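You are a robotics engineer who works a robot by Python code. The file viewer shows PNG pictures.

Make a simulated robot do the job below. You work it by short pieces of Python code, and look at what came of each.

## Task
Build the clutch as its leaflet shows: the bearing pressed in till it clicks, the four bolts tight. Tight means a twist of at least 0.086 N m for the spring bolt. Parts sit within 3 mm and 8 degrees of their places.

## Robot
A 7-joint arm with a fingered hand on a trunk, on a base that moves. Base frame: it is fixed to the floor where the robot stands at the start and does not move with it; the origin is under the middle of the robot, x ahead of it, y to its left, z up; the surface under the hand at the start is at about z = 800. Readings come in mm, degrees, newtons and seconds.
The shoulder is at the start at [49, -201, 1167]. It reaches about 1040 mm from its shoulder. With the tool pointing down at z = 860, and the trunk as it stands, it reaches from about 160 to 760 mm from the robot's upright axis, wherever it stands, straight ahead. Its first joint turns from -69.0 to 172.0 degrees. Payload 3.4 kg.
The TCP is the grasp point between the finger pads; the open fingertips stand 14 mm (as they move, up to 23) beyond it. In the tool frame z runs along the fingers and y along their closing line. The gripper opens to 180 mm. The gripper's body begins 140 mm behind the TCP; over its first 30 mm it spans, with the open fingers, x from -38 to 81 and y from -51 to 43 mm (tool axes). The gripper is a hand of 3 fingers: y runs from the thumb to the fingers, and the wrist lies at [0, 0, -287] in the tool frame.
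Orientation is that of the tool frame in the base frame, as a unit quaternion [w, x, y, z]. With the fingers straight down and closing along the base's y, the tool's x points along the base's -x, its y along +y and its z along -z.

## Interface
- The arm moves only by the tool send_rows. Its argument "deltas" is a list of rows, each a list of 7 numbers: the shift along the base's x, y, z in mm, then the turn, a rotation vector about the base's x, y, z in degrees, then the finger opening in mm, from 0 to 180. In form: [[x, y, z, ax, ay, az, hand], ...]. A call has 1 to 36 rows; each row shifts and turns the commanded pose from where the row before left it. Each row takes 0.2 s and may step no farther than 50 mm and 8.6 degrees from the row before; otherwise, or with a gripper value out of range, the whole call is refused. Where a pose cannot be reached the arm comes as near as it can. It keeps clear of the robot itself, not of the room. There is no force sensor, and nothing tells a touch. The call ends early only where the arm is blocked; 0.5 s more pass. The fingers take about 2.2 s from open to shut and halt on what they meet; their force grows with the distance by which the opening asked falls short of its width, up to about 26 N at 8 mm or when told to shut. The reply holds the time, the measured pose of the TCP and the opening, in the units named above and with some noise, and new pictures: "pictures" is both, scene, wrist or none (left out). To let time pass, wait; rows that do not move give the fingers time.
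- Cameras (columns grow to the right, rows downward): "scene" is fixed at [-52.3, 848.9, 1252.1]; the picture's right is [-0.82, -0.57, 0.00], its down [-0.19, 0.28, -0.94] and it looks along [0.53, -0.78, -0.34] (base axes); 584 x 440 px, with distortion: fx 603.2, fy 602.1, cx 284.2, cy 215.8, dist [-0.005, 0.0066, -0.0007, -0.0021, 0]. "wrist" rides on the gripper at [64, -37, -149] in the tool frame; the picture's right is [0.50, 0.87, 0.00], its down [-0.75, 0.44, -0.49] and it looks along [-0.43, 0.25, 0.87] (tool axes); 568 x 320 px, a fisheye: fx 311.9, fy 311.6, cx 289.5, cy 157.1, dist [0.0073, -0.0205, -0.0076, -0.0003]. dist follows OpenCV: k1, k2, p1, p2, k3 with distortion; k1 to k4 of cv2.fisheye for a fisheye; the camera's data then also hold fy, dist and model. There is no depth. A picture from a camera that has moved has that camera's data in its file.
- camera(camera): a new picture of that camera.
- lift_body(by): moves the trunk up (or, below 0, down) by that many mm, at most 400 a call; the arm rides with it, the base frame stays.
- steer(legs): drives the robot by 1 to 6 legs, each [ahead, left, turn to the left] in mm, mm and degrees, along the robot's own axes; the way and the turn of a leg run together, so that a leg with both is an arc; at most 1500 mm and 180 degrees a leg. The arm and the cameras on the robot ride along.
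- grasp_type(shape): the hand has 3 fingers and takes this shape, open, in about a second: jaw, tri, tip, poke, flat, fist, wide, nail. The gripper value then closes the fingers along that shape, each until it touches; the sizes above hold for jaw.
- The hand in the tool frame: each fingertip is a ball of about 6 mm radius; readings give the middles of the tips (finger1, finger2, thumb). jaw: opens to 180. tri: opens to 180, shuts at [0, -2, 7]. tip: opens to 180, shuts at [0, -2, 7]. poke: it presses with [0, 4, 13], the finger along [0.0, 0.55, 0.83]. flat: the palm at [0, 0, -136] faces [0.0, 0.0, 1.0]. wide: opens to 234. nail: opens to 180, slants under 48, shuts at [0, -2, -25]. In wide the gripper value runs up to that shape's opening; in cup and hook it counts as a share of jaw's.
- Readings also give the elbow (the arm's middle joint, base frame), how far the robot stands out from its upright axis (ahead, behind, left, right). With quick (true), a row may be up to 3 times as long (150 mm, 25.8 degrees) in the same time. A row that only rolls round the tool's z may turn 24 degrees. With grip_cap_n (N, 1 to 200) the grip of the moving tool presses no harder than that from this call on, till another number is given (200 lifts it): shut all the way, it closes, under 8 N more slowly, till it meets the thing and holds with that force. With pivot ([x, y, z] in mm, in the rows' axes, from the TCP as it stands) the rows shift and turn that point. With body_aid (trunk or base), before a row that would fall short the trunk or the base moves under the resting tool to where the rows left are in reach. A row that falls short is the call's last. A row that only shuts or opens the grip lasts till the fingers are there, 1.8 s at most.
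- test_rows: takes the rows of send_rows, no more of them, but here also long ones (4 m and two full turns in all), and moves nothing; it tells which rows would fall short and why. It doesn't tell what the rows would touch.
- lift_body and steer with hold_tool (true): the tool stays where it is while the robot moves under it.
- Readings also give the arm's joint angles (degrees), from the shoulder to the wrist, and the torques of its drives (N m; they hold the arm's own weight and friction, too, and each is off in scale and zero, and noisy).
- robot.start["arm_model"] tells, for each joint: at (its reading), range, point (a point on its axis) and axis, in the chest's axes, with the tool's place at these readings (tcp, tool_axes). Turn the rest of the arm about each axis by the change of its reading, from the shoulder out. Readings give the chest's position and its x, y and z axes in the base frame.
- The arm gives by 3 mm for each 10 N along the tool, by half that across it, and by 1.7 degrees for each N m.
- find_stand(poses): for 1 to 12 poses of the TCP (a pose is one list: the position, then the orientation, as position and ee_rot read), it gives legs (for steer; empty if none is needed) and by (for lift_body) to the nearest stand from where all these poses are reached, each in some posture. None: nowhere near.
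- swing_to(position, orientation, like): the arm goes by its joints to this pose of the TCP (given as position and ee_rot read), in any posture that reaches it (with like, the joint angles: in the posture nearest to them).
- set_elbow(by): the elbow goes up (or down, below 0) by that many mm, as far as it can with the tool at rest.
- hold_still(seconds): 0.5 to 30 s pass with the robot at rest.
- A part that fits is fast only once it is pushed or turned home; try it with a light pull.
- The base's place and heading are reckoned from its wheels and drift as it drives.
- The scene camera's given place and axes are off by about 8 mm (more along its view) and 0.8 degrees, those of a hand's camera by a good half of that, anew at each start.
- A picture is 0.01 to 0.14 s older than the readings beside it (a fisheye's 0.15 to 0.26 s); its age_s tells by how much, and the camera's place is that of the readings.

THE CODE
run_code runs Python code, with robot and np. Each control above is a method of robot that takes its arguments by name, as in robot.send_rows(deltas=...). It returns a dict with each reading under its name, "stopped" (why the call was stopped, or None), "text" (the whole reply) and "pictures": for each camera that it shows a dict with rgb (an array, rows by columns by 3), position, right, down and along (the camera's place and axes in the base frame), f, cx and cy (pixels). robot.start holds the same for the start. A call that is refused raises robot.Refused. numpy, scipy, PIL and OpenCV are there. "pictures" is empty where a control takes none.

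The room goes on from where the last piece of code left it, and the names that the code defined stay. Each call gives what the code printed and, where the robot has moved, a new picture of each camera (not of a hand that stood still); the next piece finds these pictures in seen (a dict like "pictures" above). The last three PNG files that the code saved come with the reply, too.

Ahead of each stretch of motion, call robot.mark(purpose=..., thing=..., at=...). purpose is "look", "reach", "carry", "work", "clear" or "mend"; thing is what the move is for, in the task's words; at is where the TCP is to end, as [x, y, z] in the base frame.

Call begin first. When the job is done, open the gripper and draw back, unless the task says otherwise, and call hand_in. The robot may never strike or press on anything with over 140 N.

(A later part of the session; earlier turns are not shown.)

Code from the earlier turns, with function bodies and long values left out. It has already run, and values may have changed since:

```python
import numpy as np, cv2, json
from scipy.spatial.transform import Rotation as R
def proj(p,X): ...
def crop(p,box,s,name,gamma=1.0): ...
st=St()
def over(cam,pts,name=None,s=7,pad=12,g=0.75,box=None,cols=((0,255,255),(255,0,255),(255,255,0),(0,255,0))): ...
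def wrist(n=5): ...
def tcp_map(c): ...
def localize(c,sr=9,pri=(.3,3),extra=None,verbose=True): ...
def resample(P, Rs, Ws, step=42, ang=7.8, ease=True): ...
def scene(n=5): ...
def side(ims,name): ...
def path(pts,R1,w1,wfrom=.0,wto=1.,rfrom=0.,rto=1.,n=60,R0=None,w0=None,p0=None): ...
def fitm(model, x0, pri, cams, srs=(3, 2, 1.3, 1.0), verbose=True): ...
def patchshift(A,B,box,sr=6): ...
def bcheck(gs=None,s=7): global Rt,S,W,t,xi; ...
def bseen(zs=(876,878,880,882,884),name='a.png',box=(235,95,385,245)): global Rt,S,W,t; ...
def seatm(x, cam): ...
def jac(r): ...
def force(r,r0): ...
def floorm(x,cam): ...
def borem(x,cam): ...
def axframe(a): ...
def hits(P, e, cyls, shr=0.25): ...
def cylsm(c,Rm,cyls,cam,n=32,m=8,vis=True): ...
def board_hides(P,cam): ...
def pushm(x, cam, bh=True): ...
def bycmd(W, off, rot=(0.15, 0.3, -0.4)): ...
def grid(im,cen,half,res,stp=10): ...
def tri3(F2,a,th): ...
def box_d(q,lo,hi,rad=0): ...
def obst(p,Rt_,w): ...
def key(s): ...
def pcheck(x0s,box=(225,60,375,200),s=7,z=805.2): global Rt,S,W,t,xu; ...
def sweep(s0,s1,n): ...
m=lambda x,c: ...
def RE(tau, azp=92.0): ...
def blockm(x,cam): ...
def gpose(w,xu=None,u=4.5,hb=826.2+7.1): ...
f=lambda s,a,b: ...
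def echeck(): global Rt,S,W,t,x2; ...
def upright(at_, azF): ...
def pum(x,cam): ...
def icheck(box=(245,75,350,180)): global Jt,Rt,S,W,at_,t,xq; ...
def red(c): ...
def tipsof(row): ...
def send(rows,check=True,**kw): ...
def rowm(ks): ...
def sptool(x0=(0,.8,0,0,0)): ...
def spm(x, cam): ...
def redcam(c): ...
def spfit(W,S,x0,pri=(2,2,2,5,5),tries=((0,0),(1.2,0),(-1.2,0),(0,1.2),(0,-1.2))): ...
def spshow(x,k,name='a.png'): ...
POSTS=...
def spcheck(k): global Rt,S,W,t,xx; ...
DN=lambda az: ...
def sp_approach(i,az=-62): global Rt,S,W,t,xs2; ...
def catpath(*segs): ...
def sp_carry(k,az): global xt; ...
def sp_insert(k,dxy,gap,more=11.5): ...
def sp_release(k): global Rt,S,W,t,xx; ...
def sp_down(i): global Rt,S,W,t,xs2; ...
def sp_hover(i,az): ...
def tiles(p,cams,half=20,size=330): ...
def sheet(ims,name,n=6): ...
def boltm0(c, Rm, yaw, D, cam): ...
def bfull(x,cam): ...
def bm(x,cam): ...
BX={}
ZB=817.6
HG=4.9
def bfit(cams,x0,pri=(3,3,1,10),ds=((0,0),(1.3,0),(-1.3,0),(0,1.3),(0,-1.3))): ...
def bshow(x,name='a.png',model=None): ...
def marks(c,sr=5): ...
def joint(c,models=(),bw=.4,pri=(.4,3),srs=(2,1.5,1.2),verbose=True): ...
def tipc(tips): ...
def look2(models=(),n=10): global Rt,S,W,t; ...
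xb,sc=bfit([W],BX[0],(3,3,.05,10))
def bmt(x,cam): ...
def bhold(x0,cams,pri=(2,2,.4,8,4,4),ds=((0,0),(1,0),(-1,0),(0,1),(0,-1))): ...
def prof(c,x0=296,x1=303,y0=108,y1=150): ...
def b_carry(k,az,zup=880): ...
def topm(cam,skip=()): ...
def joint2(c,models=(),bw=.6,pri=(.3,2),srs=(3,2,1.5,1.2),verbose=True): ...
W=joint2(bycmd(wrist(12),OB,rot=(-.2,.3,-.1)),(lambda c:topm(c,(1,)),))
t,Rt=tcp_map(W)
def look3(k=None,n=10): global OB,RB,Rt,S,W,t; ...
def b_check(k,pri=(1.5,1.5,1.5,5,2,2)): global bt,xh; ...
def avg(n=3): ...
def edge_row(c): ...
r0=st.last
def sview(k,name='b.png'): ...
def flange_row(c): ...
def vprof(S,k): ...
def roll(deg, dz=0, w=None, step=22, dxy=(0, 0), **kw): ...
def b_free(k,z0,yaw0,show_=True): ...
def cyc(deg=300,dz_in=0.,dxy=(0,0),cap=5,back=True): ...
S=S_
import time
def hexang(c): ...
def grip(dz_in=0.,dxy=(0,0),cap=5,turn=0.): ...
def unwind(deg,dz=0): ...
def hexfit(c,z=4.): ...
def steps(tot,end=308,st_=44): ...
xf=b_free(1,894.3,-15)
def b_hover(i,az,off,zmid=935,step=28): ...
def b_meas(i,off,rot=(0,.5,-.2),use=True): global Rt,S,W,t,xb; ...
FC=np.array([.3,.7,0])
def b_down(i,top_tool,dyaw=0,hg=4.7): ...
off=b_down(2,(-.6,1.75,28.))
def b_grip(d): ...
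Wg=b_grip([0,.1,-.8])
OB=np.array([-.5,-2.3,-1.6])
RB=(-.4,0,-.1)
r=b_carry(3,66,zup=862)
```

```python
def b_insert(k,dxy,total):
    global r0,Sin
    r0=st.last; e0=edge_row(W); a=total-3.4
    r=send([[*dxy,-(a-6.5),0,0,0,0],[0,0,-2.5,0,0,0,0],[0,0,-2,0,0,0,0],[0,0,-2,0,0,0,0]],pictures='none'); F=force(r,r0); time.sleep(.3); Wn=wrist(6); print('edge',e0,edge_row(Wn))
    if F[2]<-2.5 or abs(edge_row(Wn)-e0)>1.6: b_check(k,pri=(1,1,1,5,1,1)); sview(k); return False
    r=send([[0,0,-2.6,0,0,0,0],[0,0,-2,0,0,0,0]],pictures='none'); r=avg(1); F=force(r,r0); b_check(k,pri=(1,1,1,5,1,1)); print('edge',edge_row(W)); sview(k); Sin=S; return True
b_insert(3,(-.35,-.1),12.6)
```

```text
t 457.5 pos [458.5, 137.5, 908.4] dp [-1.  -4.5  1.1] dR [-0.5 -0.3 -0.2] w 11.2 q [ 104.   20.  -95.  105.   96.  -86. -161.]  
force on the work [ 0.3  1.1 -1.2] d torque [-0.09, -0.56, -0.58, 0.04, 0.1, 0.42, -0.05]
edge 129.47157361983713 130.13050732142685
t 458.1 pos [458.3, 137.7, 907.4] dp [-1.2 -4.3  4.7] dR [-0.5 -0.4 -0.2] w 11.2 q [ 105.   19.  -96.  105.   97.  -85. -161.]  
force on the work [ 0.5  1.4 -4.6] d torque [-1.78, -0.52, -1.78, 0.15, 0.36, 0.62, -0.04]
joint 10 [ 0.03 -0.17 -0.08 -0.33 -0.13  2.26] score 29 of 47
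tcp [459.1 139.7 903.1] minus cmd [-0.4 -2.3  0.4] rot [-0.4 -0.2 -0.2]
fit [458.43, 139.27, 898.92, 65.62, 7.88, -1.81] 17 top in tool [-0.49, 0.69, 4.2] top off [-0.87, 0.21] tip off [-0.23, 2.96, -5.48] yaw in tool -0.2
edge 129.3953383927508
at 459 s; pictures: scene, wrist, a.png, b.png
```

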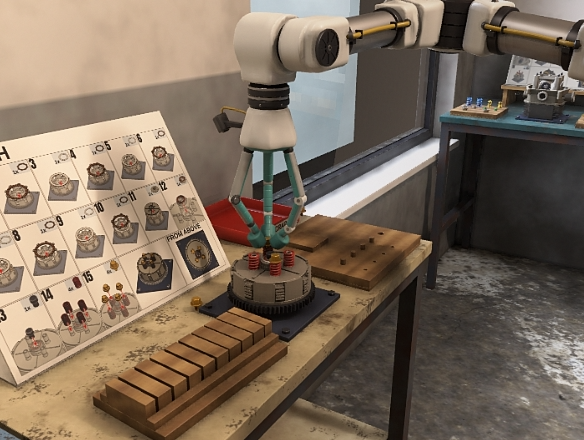

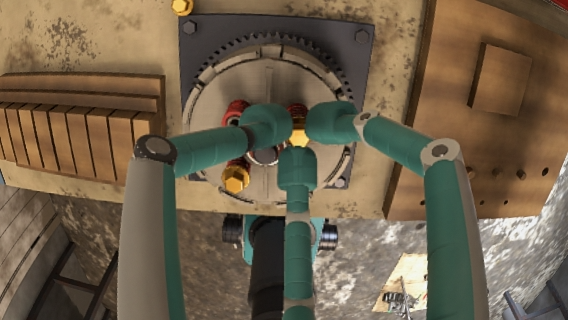

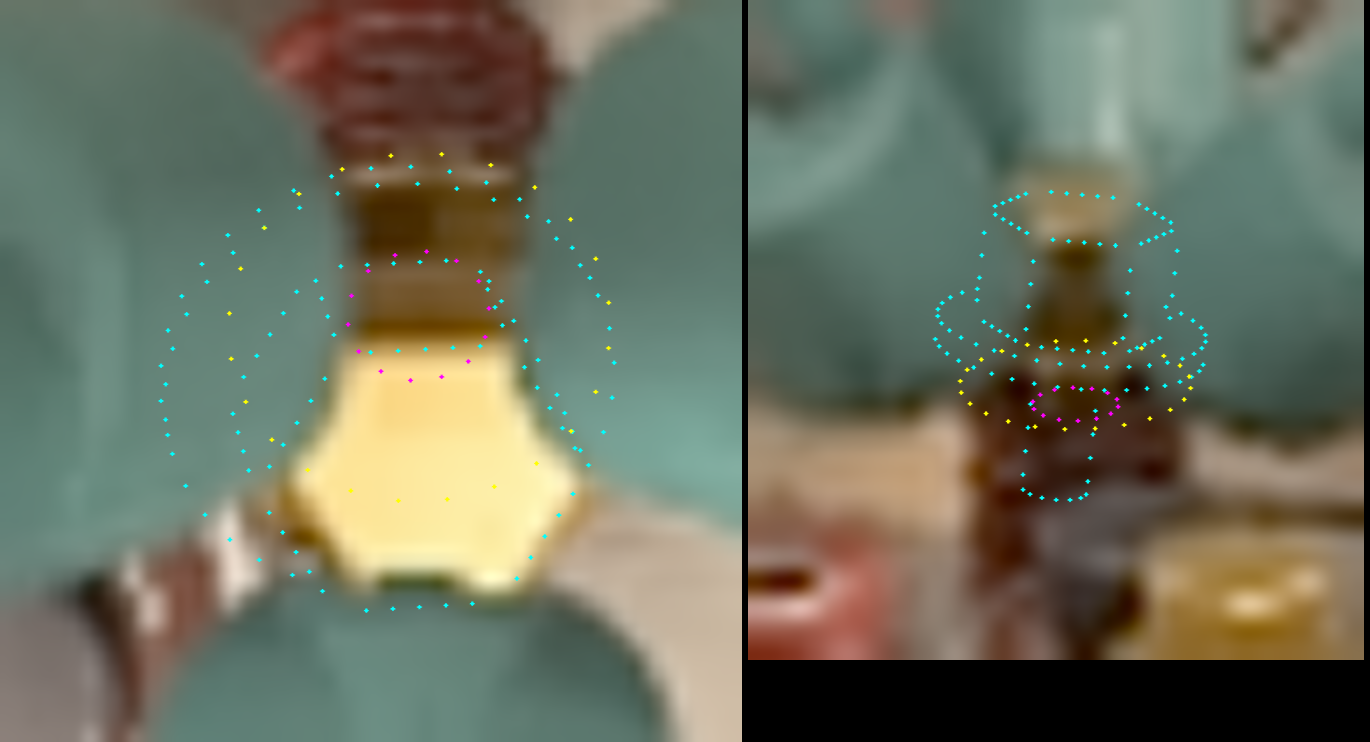

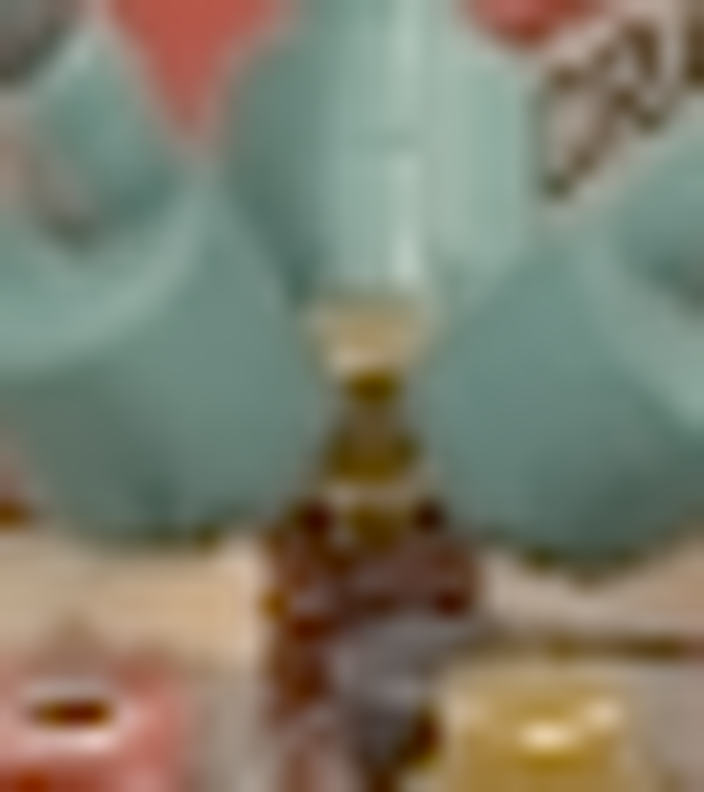

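```python
def taz(): return np.degrees(np.arctan2(-st.R[1,1],-st.R[0,1]))
def rrows(deg,dz,w,step=23.5):
    n=max(1,int(np.ceil(abs(deg)/step))); wt=np.ones(n) if n<4 else np.r_[.5,np.ones(n-1),.5]; wt/=wt.sum(); z=st.R[:,2]
    return [[0,0,dz*f,*(z*deg*f).tolist(),w] for f in wt]
class Sc: pass
sw=Sc()
def survey(k,dtot):
    # after a rewind: the bolt's height, the turn it has really made, and the hand's place
    global OB,RB,xf
    time.sleep(.45); RB=(-.4,-.1,-.1); look3(k); OB=t-st.p; xf=b_free(k,sw.z0-(sw.tot+dtot)/360,sw.yaw-dtot)
    d=(sw.yaw-dtot-xf[3]+30)%60-30; sw.tot+=dtot+d; sw.yaw=sw.yaw-dtot-d; sw.top=sw.z0-sw.tot/360; print('  >> total %.0f, top by turns %.2f, seen %.2f'%(sw.tot,sw.top,xf[2]))
def regrip(k,cap=5,hg=4.3,lag=0):
    az=np.degrees(np.arctan2(-Rt[1,1],-Rt[0,1])); e=(sw.yaw-az-lag+30)%60-30
    d=np.r_[POSTS[k]+[-.2,.2],(sw.top+xf[2])/2]-Rt@(FC+[0,0,hg])-t; d[:2]*=.7; print('  regrip',np.round(d,1),round(e,1)); assert np.linalg.norm(d)<4
    turn=-e if abs(e)>5 else 0; turn=float(np.clip(turn,-8.4,8.4))
    r=grip(dz_in=float(d[2]),dxy=tuple(d[:2].tolist()),cap=cap,turn=turn); return turn
def stroke(deg,back,dz=None,up=0):
    r=send(rrows(deg,-deg/360 if dz is None else dz,0),check=False,pictures='none'); print('   torque',r['joint torques'][6],'w',r['width'])
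    send([[0,0,up,0,0,0,17]]+([[0,0,0,0,0,0,17]] if up else []),check=False,pictures='none'); return send(rrows(-back,0,17),check=False,pictures='none')
k=3; sw.z0=899.7; sw.tot=0; sw.yaw=66.
robot.mark(purpose='work',thing='spring bolt',at=st.p.tolist())
OB=np.array([-.5,-2.3,-2.7]); stroke(328,300,dz=0,up=3.); survey(k,328)
```

```text
t 462.2 pos [460.7, 137.7, 907.0] dp [ 1.2 -4.3  4.3] dR [-0.4 -0.4 -0.1] w 11.2 q [ 123.   13. -117.  104.  112.  -66.  162.]  
   torque -0.02 w 11.2
t 463.2 pos [459.2, 137.0, 907.3] dp [-0.3 -5.   1.6] dR [-0.4 -0.4  0. ] w 17.4 q [ 124.   13. -117.  104.  112.  -66.  162.]  
t 466.5 pos [459.2, 138.5, 907.9] dp [-0.3 -3.5  2.2] dR [-0.3  0.2  0. ] w 17.5 q [ 105.   20.  -97.  105.   97.  -85. -134.]  
joint 37 [ 0.24  0.38 -0.39  1.06 -1.34 -0.9 ] score 43 of 66
tcp [459.2 139.5 902.7] minus cmd [-0.3 -2.5 -3. ] rot [-0.2  0.3 -0.5]
bolt [459.04, 139.1, 899.06, -257.9] 39 top in tool [0.17, 0.38, 3.62] flats off fingers 4.6
  >> total 324, top by turns 898.80, seen 899.06
at 467 s; pictures: scene, wrist, a.png
```

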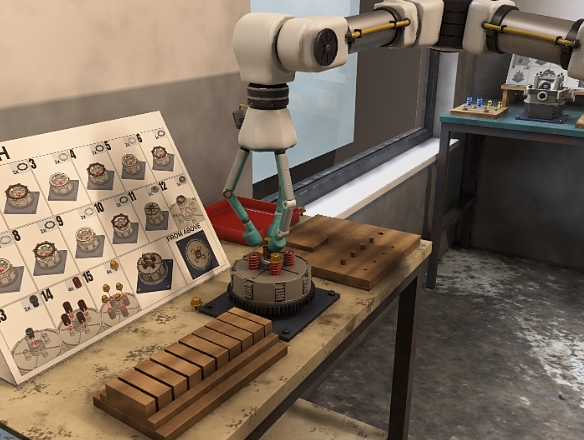

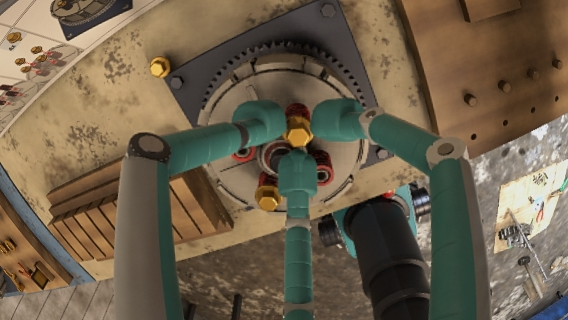

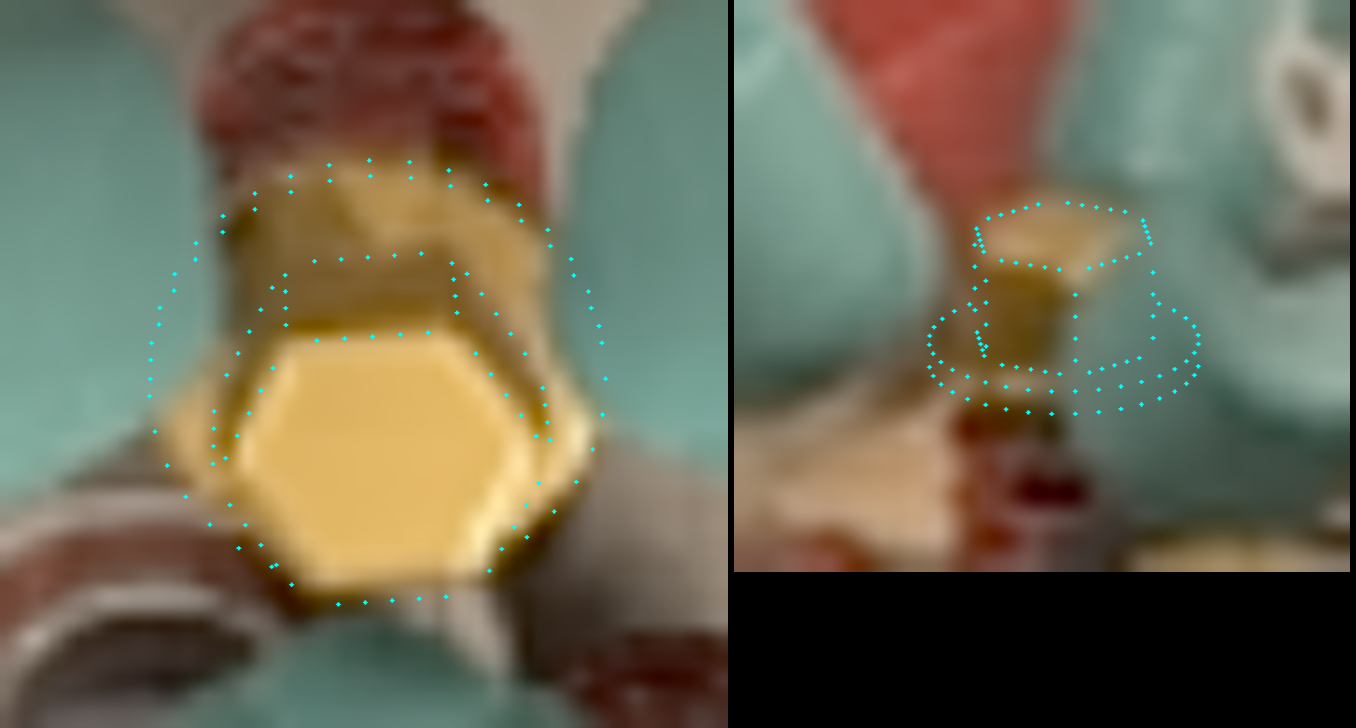

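```python
def cycles(k,n):
    for c_ in range(n):
        regrip(k); deg=float(min(305,164-st.last['joint angles'][6]+5)); stroke(deg,300); survey(k,deg)
        assert abs(xf[2]-sw.top)<.9
cycles(3,4)
```

```text
regrip [0.2 0.3 0.5] 4.6
t 467.7 pos [458.5, 138.5, 907.2] dp [-1.2 -3.8  1. ] dR [-0.1 -0.  -0.1] w 10.4 q [ 105.   19.  -97.  105.   97.  -85. -134.]  
t 471.0 pos [457.7, 137.7, 906.1] dp [-2.  -4.6  0.7] dR [-0.3 -0.2 -0.2] w 10.4 q [ 123.   13. -117.  104.  111.  -66.  165.]  
   torque -0.13 w 10.4
t 472.2 pos [459.0, 138.1, 906.9] dp [-0.7 -4.2  1.5] dR [-0.3 -0.3 -0.1] w 14.7 q [ 123.   14. -117.  104.  111.  -66.  165.]  
t 475.6 pos [459.2, 139.0, 907.2] dp [-0.5 -3.3  1.8] dR [-0.3  0.1  0.1] w 15.8 q [ 105.   19.  -97.  104.   97.  -85. -131.]  
joint 46 [ 0.18  0.44 -0.01  1.28 -0.47 -0.8 ] score 55 of 80
tcp [459.5 139.8 902.2] minus cmd [-0.2 -2.5 -3.2] rot [-0.2  0.3 -0.1]
bolt [459.14, 139.19, 898.19, -560.57] 36 top in tool [0.28, 0.67, 4.02] flats off fingers 4.1
  >> total 627, top by turns 897.96, seen 898.19
  regrip [-0.   0.1  0.2] 4.1
t 476.7 pos [459.5, 139.2, 907.2] dp [-0.2 -3.2  1.6] dR [-0.5  0.2 -0.1] w 6.4 q [ 106.   19.  -97.  104.   97.  -85. -131.]  
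t 480.0 pos [457.3, 137.1, 906.3] dp [-2.4 -5.3  1.6] dR [-0.3 -0.2  0.2] w 8.8 q [ 123.   14. -116.  104.  112.  -67.  165.]  
   torque -0.08 w 8.8
t 481.0 pos [457.6, 137.0, 906.2] dp [-2.1 -5.4  1.5] dR [-0.3 -0.2  0.2] w 16.3 q [ 123.   14. -116.  104.  112.  -67.  165.]  
t 484.5 pos [457.6, 137.0, 906.3] dp [-2.1 -5.4  1.6] dR [-0.4  0.2  0. ] w 16.6 q [ 106.   19.  -97.  105.   98.  -85. -131.]  
joint 43 [ 0.1   0.46  0.22  1.27 -0.75 -1.47] score 51 of 82
tcp [459.4 139.2 900.7] minus cmd [-0.2 -3.2 -4.1] rot [-0.3  0.4  0.1]
bolt [459.13, 139.14, 897.29, -860.99] 35 top in tool [-0.19, 0.24, 3.39] flats off fingers 3.7
  >> total 927, top by turns 897.13, seen 897.29
  regrip [0.  0.6 0.8] 3.7
t 485.6 pos [458.6, 138.1, 905.3] dp [-1.1 -4.8 -0.3] dR [-0.5  0.3 -0.1] w 9.2 q [ 106.   19.  -97.  104.   98.  -85. -131.]  
t 489.1 pos [458.3, 137.7, 904.8] dp [-1.4 -5.2  0.1] dR [-0.4 -0.5  0.1] w 8.4 q [ 122.   14. -116.  104.  111.  -67.  165.]  
   torque -0.09 w 8.4
t 490.4 pos [458.9, 138.4, 904.8] dp [-0.8 -4.5  0.1] dR [-0.3 -0.5  0.2] w 18.3 q [ 122.   14. -116.  104.  111.  -67.  165.]  
t 493.8 pos [458.2, 138.3, 904.9] dp [-1.5 -4.6  0.2] dR [-0.4  0.1  0.2] w 18.9 q [ 105.   19.  -97.  105.   97.  -85. -131.]  
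joint 43 [ 0.13  0.48 -0.01  1.19  0.24 -0.17] score 56 of 82
tcp [459.4 140.3 901.1] minus cmd [-0.3 -2.6 -3.6] rot [-0.3  0.4 -0.1]
bolt [459.45, 138.97, 896.15, -1185.5] 38 top in tool [1.08, 0.7, 5.01] flats off fingers -20.7
  >> total 1252, top by turns 896.22, seen 896.15
  regrip [ 0.1 -0.2 -0.7] -20.7
t 495.6 pos [459.1, 138.2, 905.0] dp [-0.7 -4.5  0.9] dR [-0.4  0.5  0.3] w 9.8 q [ 105.   19.  -97.  104.   97.  -85. -123.]  
t 498.9 pos [459.3, 137.7, 903.1] dp [-0.5 -5.  -0.2] dR [-0.3 -0.1  0. ] w 13.2 q [ 122.   14. -115.  104.  111.  -68.  166.]  
   torque -0.09 w 13.2
t 499.7 pos [459.9, 138.6, 903.9] dp [ 0.1 -4.1  0.6] dR [-0.3 -0.1  0.1] w 15.7 q [ 122.   14. -115.  104.  110.  -68.  165.]  
t 503.1 pos [460.3, 138.5, 903.7] dp [ 0.5 -4.2  0.4] dR [-0.1  0.2 -0.1] w 16.7 q [ 105.   19.  -96.  105.   97.  -85. -131.]  
joint 42 [ 0.29  0.47  0.04  2.   -0.02 -1.45] score 54 of 81
tcp [460.2 140.8 899. ] minus cmd [ 0.4 -1.9 -4.3] rot [-0.1  0.4 -0.1]
bolt [458.8, 139.16, 894.14, -1495.51] 19 top in tool [0.51, 2.05, 4.81] flats off fingers 29.7
  >> total 1562, top by turns 895.36, seen 894.14
Traceback (most recent call last):
  File "code201", line 5, in <module>
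    cycles(3,4)
    ~~~~~~^^^^^
  File "code201", line 4, in cycles
    assert abs(xf[2]-sw.top)<.9
           ^^^^^^^^^^^^^^^^^^^^
AssertionError
at 503 s; pictures: scene, wrist, a.png
```

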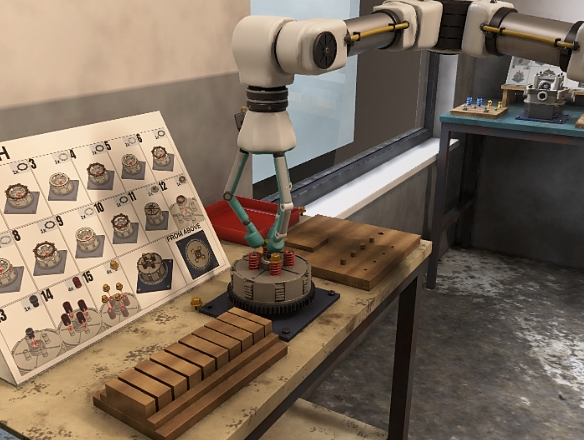

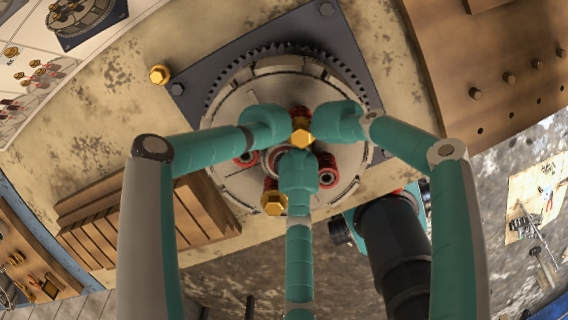

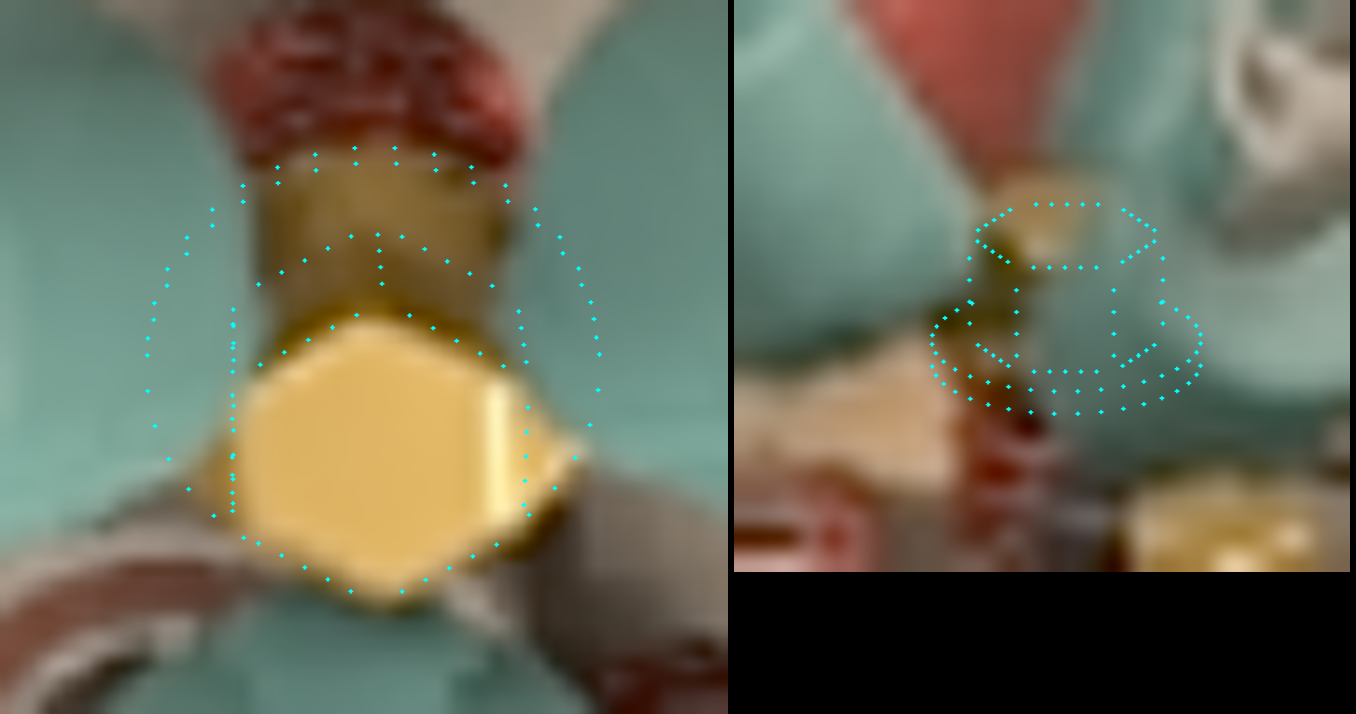

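```python
print(st.last['fingertips'],tipc(st.last['fingertips']))
S=scene(24); ims=[]
for z in(895,895.7,896.4):
    x=np.r_[POSTS[3]+[-.15,.1],z,xf[3]]; P,T,v=bm(x,S); ims.append(over(S,[P[(v>0)&(P[:,2]>z-9.7)]],s=24,g=.55,box=(254,238,280,264)))
side(ims,'b.png')
for z in(895,895.7,896.4):
    x,sc=fitm(bm,np.r_[POSTS[3],z,xf[3]],[2,2,.01,5],[W],srs=(2,1.5,1.1),verbose=False); print(z,np.round(x[:2]-POSTS[3],2),round(sc))
```

```text
[[12.4, 7.9, 6.3], [-10.4, 7.6, 7.3], [-0.9, -10.7, 6.0]] (array([1.1, 2. , 0. ]), np.float64(12.7316))
895 [-0.1  0.1] 14
895.7 [0.2 0.5] 13
896.4 [0.5 0.3] 14
at 503 s; pictures: b.png
```

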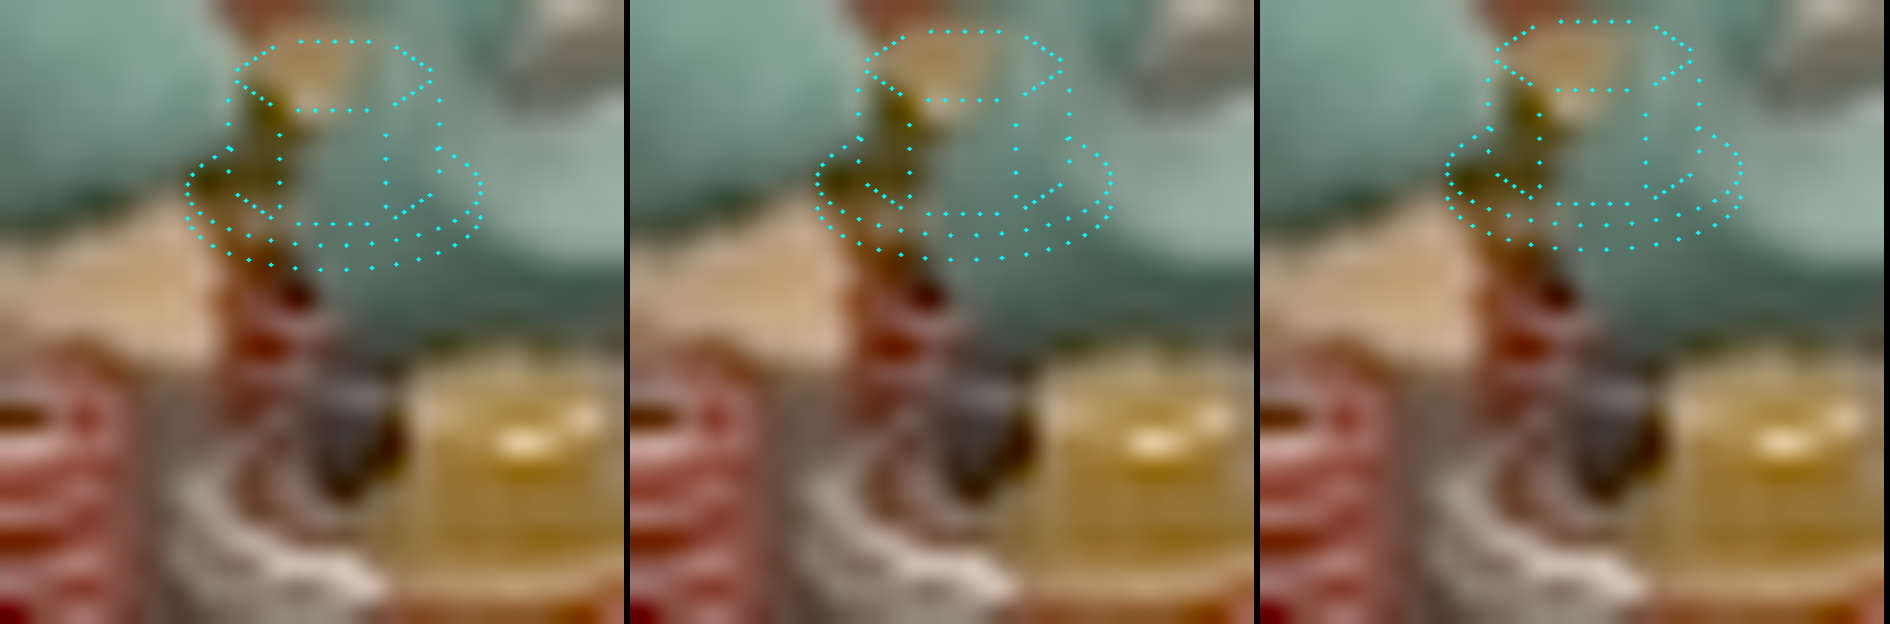

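```python
WO=20
def grip(dz_in=0.,dxy=(0,0),cap=5,turn=0.):
    n=max(1,int(np.ceil(abs(turn)/8.4))); rows=([[dxy[0]/n,dxy[1]/n,dz_in/n,*(st.R[:,2]*turn/n).tolist(),WO]]*n if dz_in or any(dxy) or turn else [])+[[0,0,0,0,0,0,0]]*2
    return send(rows,check=False,grip_cap_n=cap,pictures='none')
def stroke(deg,back,dz=None,up=0):
    r=send(rrows(deg,-deg/360 if dz is None else dz,0),check=False,pictures='none'); print('   torque',r['joint torques'][6],'w',r['width'])
    send([[0,0,up,0,0,0,WO]]+([[0,0,0,0,0,0,WO]] if up else []),check=False,pictures='none'); return send(rrows(-back,0,WO),check=False,pictures='none')
send([[0,0,0,0,0,0,WO]],check=False,pictures='none')
d=Rt@np.array([.2,1.1,0]); r=grip(dz_in=.6,dxy=tuple(d[:2].tolist()),cap=8,turn=-30); print(r['fingertips'],tipc(r['fingertips']))
r=send(rrows(200,-.55,0),check=False,pictures='none'); r=avg(2); Wn=wrist(6); print('torque',r['joint torques'][6],hexfit(Wn),r['width']); crop(Wn,(275,105,325,160),12,'b.png',.6); sw.tot+=200
```

```text
t 503.7 pos [459.9, 138.3, 903.5] dp [ 0.1 -4.4  0.2] dR [-0.1  0.2 -0.1] w 18.9 q [ 105.   19.  -97.  105.   97.  -85. -130.]  
t 506.2 pos [458.2, 137.6, 903.3] dp [-0.8 -4.3 -0.6] dR [-0.4 -0.2  0. ] w 9.6 q [ 104.   20.  -96.  105.   96.  -86. -160.]  
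[[10.1, 5.3, 6.6], [-7.8, 5.0, 7.1], [0.2, -9.7, 7.5]] (array([1.2, 0.4, 0. ]), np.float64(10.117133333333333))
t 508.7 pos [459.4, 137.3, 902.8] dp [ 0.4 -4.6 -0.5] dR [ 0.4  0.1 -0.2] w 9.9 q [ 112.   18. -105.  105.  102.  -77.   38.]  
torque -0.060000000000000005 [ 0.5  1.3  8.4 11.4] 9.4
at 510 s; pictures: scene, wrist, b.png
```

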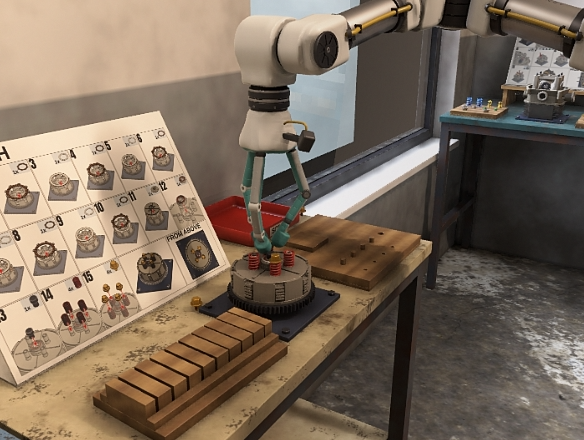

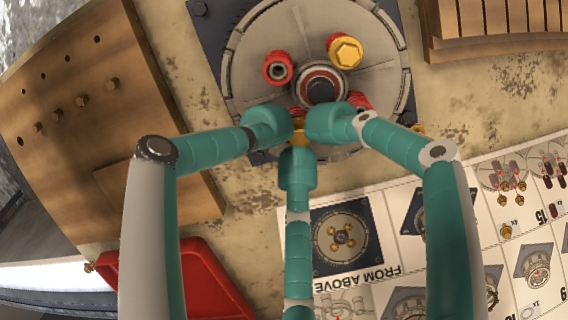

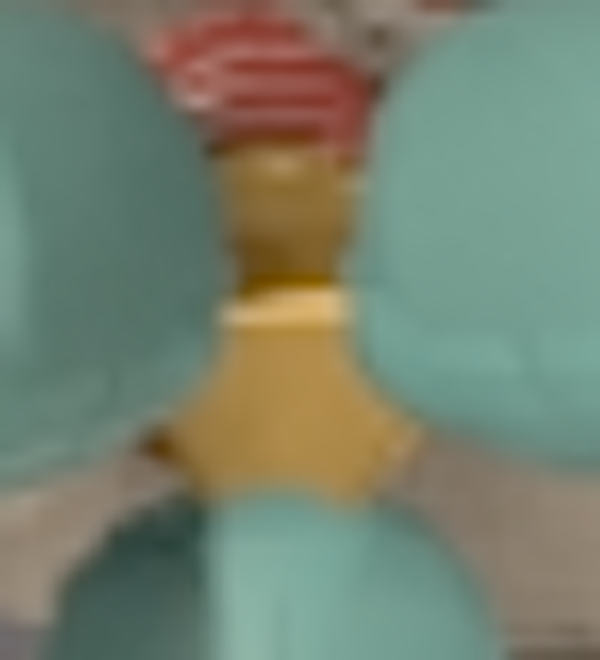

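```python
TB=-.057
def seek(st_=26,cap=8):
    log=[]; hit=False
    while st.last['joint angles'][6]<160:
        d=float(min(st_,168-st.last['joint angles'][6])); r=roll(d,-d/360,step=13.5,grip_cap_n=cap); T1=r['joint torques'][6]; r=avg(1); T=(T1+r['joint torques'][6])/2; sw.tot+=d
        if T-TB>.035: r=avg(3); T=(2*T+3*r['joint torques'][6])/5
        Wn=wrist(4); h=hexfit(Wn); log.append(Wn); print('   total %.0f twist %.3f'%(sw.tot,T-TB),'hex',np.round(h,1),'w',r['width'])
        if T-TB>.035 or (h[2]>15 and h[3]>11): hit=True; break
    side([crop(c,(275,105,325,160),7,None,.6) for c in log],'b.png'); return hit
print(seek())
```

```text
t 510.6 pos [459.4, 137.2, 902.9] dp [ 0.4 -4.7 -0.3] dR [ 0.3 -0.2  0. ] w 9.3 q [ 114.   18. -106.  105.  103.  -75.   64.]  
   total 1788 twist -0.038 hex [-0.   0.6  9.1 11.3] w 9.2
t 512.2 pos [459.1, 137.2, 902.8] dp [ 0.1 -4.7 -0.4] dR [ 0.2 -0.3  0.1] w 9.3 q [ 115.   17. -108.  105.  104.  -74.   90.]  
   total 1814 twist -0.013 hex [-0.2  0.3  8.7  9.5] w 9.3
t 513.6 pos [459.0, 137.4, 902.7] dp [ 0.  -4.5 -0.4] dR [-0.  -0.4  0.2] w 9.4 q [ 117.   17. -110.  105.  106.  -72.  115.]  
   total 1840 twist 0.017 hex [ 0.3  0.3  0.1 11.2] w 9.4
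t 515.0 pos [458.6, 137.7, 903.1] dp [-0.4 -4.2  0.1] dR [-0.  -0.7  0.2] w 9.0 q [ 119.   16. -112.  105.  107.  -70.  141.]  
   total 1866 twist -0.033 hex [ 0.4  0.3  7.2 13.8] w 9.0
t 516.4 pos [458.7, 137.5, 903.0] dp [-0.3 -4.4  0.1] dR [-0.5 -0.2  0. ] w 9.1 q [ 121.   15. -115.  105.  110.  -68.  166.]  
   total 1892 twist -0.013 hex [ 0.6  1.2  6.  17.5] w 9.1
False
at 517 s; pictures: scene, wrist, b.png
```

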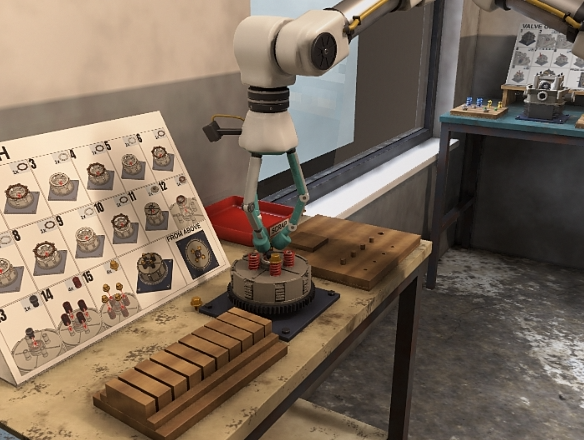

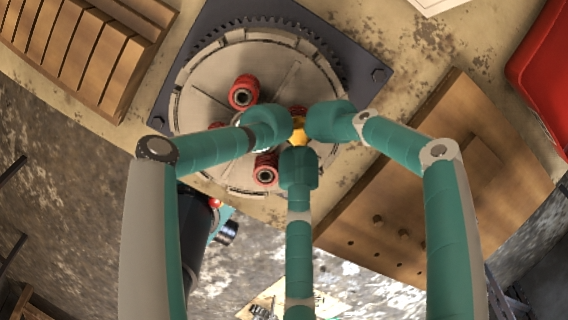

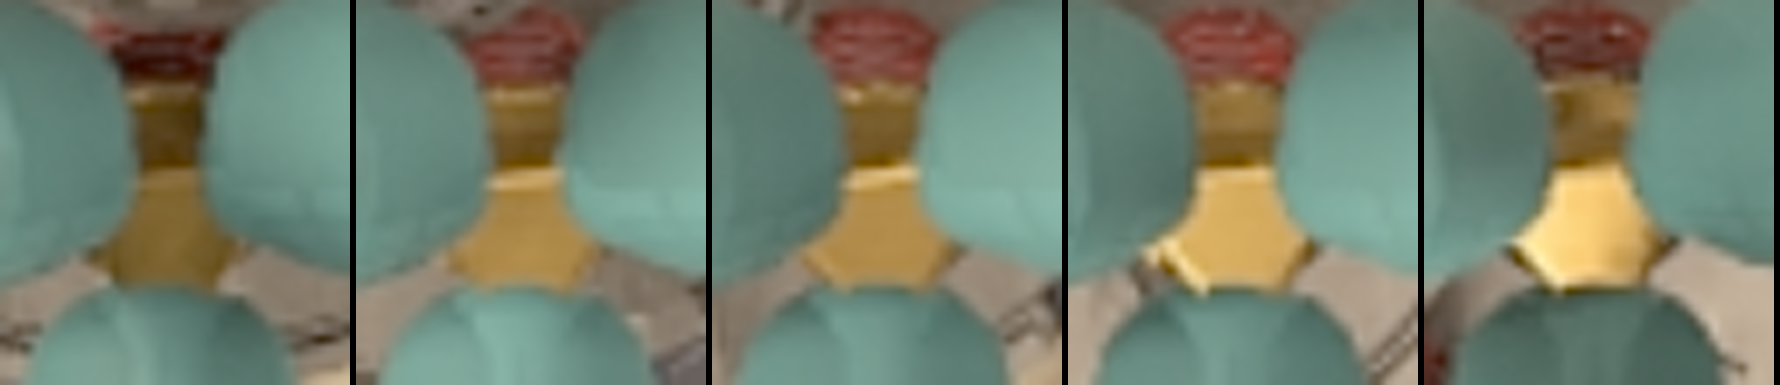

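```python
send([[0,0,0,0,0,0,WO]],check=False,pictures='none'); send(rrows(-189,0,WO),check=False,pictures='none'); time.sleep(.45)
RB=(.4,.4,-.1); OB=np.array([-.7,-2.4,-4.]); look3(3); xf=b_free(3,894.6,taz()); print(tipc(st.last['fingertips']))
sw.top=xf[2]; sw.yaw=xf[3]; regrip(3,cap=8,hg=4.1); print(seek())
```

```text
t 518.2 pos [458.7, 137.7, 902.6] dp [-0.3 -4.2 -0.3] dR [-0.5 -0.1  0.1] w 21.0 q [ 121.   14. -115.  105.  110.  -68.  166.]  
t 520.7 pos [457.3, 137.3, 903.1] dp [-1.7 -4.6  0.2] dR [0.2 0.4 0.3] w 18.7 q [ 109.   19. -101.  105.  100.  -81.  -21.]  
joint 6 [ 0.06  0.14 -1.44 -1.82  0.63 -0.06] score 49 of 84
tcp [457.5 138.9 898.8] minus cmd [-1.5 -3.  -4.1] rot [ 0.5  0.5 -1.5]
bolt [459.84, 139.22, 894.07, -38.28] 39 top in tool [-2.32, -0.22, 4.74] flats off fingers -20.5
(array([-0.2, -0.2,  0. ]), np.float64(16.103800000000003))
  regrip [ 1.4 -0.2 -0.6] -20.5
t 522.1 pos [459.6, 138.3, 903.8] dp [-0.8 -3.4  1.5] dR [0.2 0.6 0.3] w 8.6 q [ 109.   19. -101.  104.  100.  -81.  -12.]  
t 522.9 pos [459.9, 138.0, 903.9] dp [-0.5 -3.7  1.7] dR [0.3 0.2 0.1] w 8.5 q [ 110.   19. -103.  105.  101.  -79.   13.]  
   total 1918 twist -0.003 hex [ 0.7  0.4 14.8 11.1] w 8.4
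t 524.4 pos [459.6, 137.8, 903.8] dp [-0.8 -3.9  1.6] dR [ 0.5 -0.  -0.1] w 8.6 q [ 112.   19. -105.  105.  102.  -77.   40.]  
   total 1944 twist 0.057 hex [  0.1   1.1 -21.5  10.3] w 8.7
True
at 526 s; pictures: scene, wrist, a.png, b.png
```

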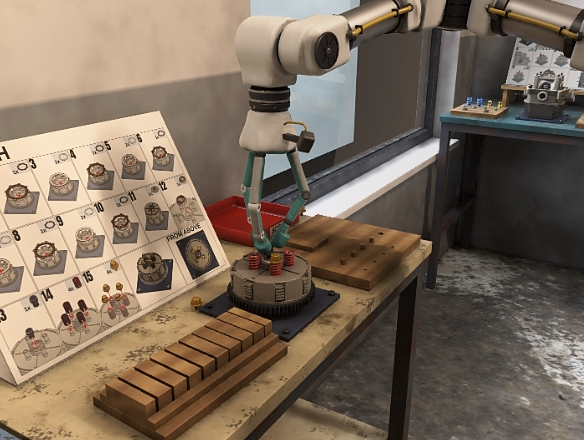

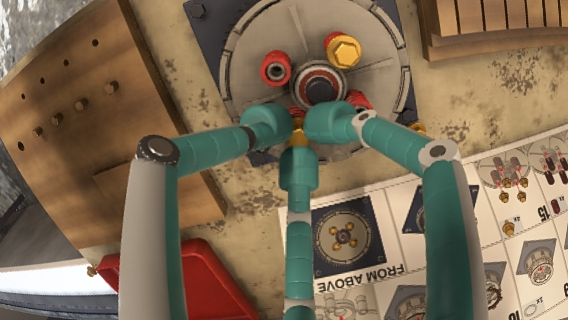

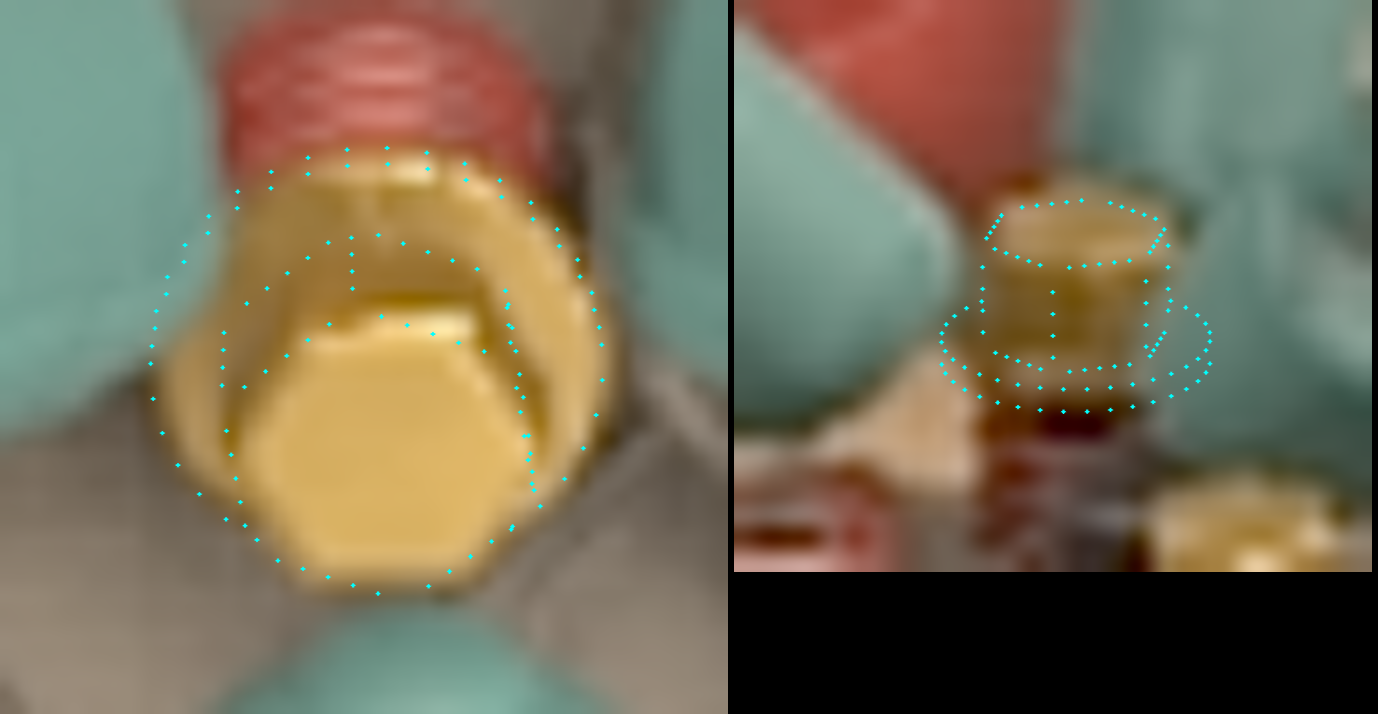

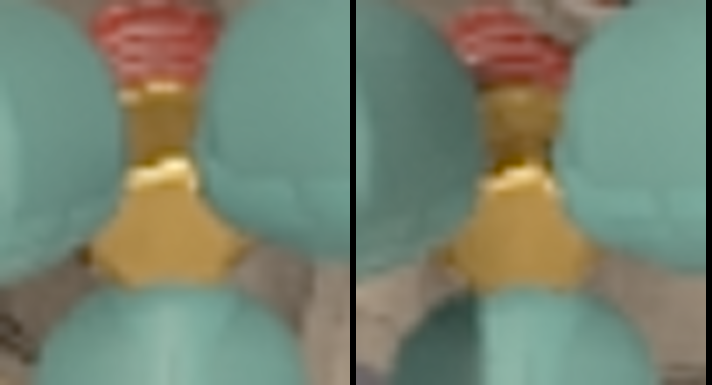

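```python
send([[0,0,0,0,0,0,WO]],check=False,pictures='none'); r=send(rrows(-30,0,WO),check=False,pictures='none'); r=avg(2); print('free torque',r['joint torques'][6])
RB=(.4,.4,-.1); OB=np.array([-1.3,-2.6,-4.]); look3(3)
def hexview(c,z,name='b.png',lags=None):
    # the head's top face seen square on, in tool axes: thumb is down; ticks every 10 degrees
    t,Rt=tcp_map(c); g=np.arange(-11,11.01,.04); X,Y=np.meshgrid(g,g); P=np.stack([-X,-Y,0*X+z],-1).reshape(-1,3); U=proj(c,P@Rt.T+t).reshape(*X.shape,2).astype(np.float32)
    im=cv2.remap(c['rgb'].astype(np.float32),U[...,0],U[...,1],cv2.INTER_CUBIC); im=(255*(np.clip(im,0,255)/255)**.7).astype(np.uint8); return im,g
def hexyaw(c,z,c0=(.3,.7)):
    im,g=hexview(c,z); G=cv2.GaussianBlur(im.astype(np.float32),(0,0),4); gx=np.stack([cv2.Sobel(G[...,k],cv2.CV_32F,1,0) for k in range(3)],-1); gy=np.stack([cv2.Sobel(G[...,k],cv2.CV_32F,0,1) for k in range(3)],-1)
    X,Y=np.meshgrid(-g-c0[0],-g-c0[1]); rr=np.hypot(X,Y); green=cv2.dilate((im[...,1].astype(int)>im[...,0]+3).astype(np.uint8),np.ones((35,35),np.uint8))>0
    m=(rr>4.2)&(rr<7.2)&~green; z_=(gx+1j*gy)[m]; s=(z_**6/np.maximum(abs(z_),1e-6)**5).sum(); an=np.degrees(np.angle(s))/6
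    return (-(an+90)+30)%60-30,abs(s)/abs(z_).sum(),im
xf=b_free(3,894.4,taz(),False); zt=((xf[:3]-t)@Rt)
lag,q,im=hexyaw(W,zt[2],zt[:2]); print('lag',lag,q)
side([im,crop(W,(275,105,325,160),11,None,.6)],'b.png')
```

```text
t 527.6 pos [459.5, 138.4, 901.1] dp [-0.9 -3.3 -1.1] dR [0.5 0.1 0.1] w 19.6 q [ 112.   18. -105.  105.  102.  -77.   40.]  
t 528.5 pos [459.2, 137.1, 903.0] dp [-1.2 -4.6  0.8] dR [0.6 0.1 0.3] w 19.6 q [ 110.   19. -103.  105.  101.  -79.   10.]  
free torque -0.06
joint 48 [ 0.06 -0.37  0.21 -1.2  -0.69 -0.61] score 43 of 82
tcp [458.8 138.9 898.1] minus cmd [-1.6 -2.8 -4.1] rot [0.5 0.  0.1]
bolt [462.14, 140.02, 888.84, -117.56] 38 top in tool [-2.8, 2.0, 9.27] flats off fingers -11.1
lag -10.353355 0.36271915
at 530 s; pictures: scene, wrist, b.png
```

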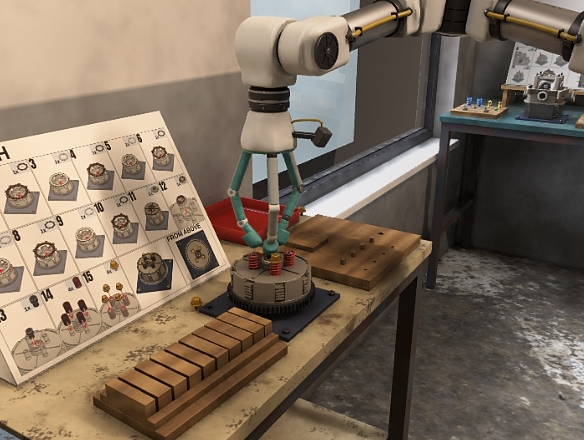

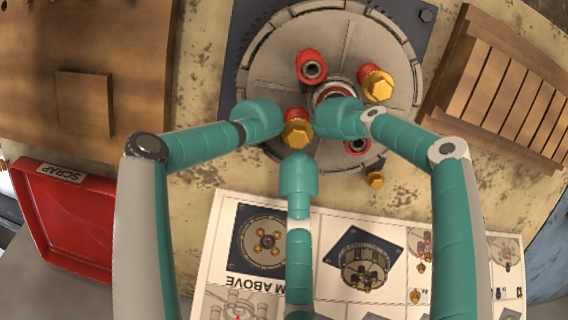

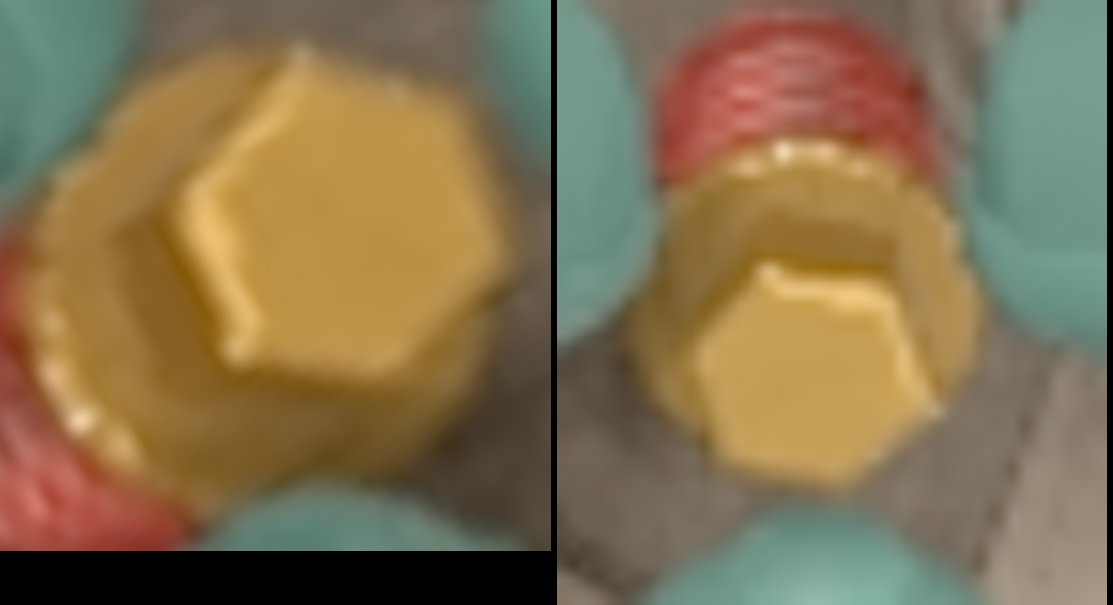

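```python
def tighten(first=22,st_=7,cap=13,goal=.125,dxy=(0,0),dz=0,nmax=6):
    r=grip(dz_in=dz,dxy=dxy,cap=cap); print(tipc(r['fingertips'])); log=[]; a=0; out=[]
    for i in range(nmax):
        d=first if i==0 else st_; r=roll(d,0,step=11); a+=d; T1=r['joint torques'][6]; r=avg(2); T=(T1+2*r['joint torques'][6])/3
        if T-TB>goal-.02: r=avg(3); T=(T+r['joint torques'][6])/2
        Wn=wrist(6); h=hexfit(Wn); lag,q,_=hexyaw(Wn,4.); log.append(Wn); out.append((a,T-TB)); print('   turned %d twist %.3f'%(a,T-TB),'hex',np.round(h,1),'lag2 %.1f %.2f'%(lag,q),'tips %.1f'%tipc(r['fingertips'])[1])
        if T-TB>goal or (h[2]>19 and h[3]>10 and lag>15) or tipc(r['fingertips'])[1]<8.5: break
    side([crop(c,(275,105,325,160),7,None,.6) for c in log],'b.png'); return out
TB=-.06; d=Rt@np.array([-.6,0,0]); out=tighten(dxy=tuple(d[:2].tolist()),dz=.2)
```

```text
t 530.6 pos [459.6, 137.1, 901.8] dp [-1.4 -4.4 -0.6] dR [0.5 0.1 0.2] w 10.7 q [ 110.   19. -103.  105.  101.  -79.   10.]  
(array([ 1. , -0.2,  0. ]), np.float64(10.951333333333332))
t 531.6 pos [460.0, 136.8, 901.8] dp [-1.  -4.7 -0.6] dR [0.6 0.2 0.1] w 10.6 q [ 111.   19. -104.  105.  102.  -78.   31.]  
   turned 22 twist 0.040 hex [ 1.   0.3  3.2 12.6] lag2 6.1 0.25 tips 9.8
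t 533.3 pos [460.0, 137.0, 901.8] dp [-1.  -4.5 -0.6] dR [0.6 0.1 0.6] w 10.4 q [ 112.   19. -104.  105.  102.  -77.   38.]  
   turned 29 twist 0.100 hex [ 0.7  0.3 11.8 11.1] lag2 4.4 0.31 tips 10.1
t 534.9 pos [460.0, 137.1, 901.9] dp [-1.  -4.4 -0.5] dR [0.7 0.1 0.7] w 10.3 q [ 112.   19. -104.  105.  102.  -77.   45.]  
   turned 36 twist 0.100 hex [ 0.2 -0.1 22.3 10.3] lag2 10.7 0.13 tips 10.1
t 536.6 pos [459.7, 137.1, 901.9] dp [-1.3 -4.4 -0.5] dR [0.8 0.  0.6] w 10.3 q [ 112.   19. -105.  105.  102.  -77.   52.]  
   turned 43 twist 0.080 hex [-0.   0.1 24.8  8.7] lag2 26.5 0.21 tips 10.1
t 538.2 pos [459.9, 136.9, 901.8] dp [-1.1 -4.6 -0.6] dR [ 0.6 -0.2  0.5] w 10.4 q [ 112.   18. -106.  105.  102.  -76.   59.]  
   turned 50 twist 0.110 hex [-0.2 -0.5 18.   9.4] lag2 26.0 0.23 tips 10.1
t 541.4 pos [459.9, 136.8, 902.0] dp [-1.1 -4.7 -0.4] dR [ 0.5 -0.1  0.7] w 10.0 q [ 113.   18. -106.  105.  102.  -76.   66.]  
   turned 57 twist 0.137 hex [-0.  -0.3 19.1  9.9] lag2 21.6 0.16 tips 10.1
at 544 s; pictures: scene, wrist, b.png
```

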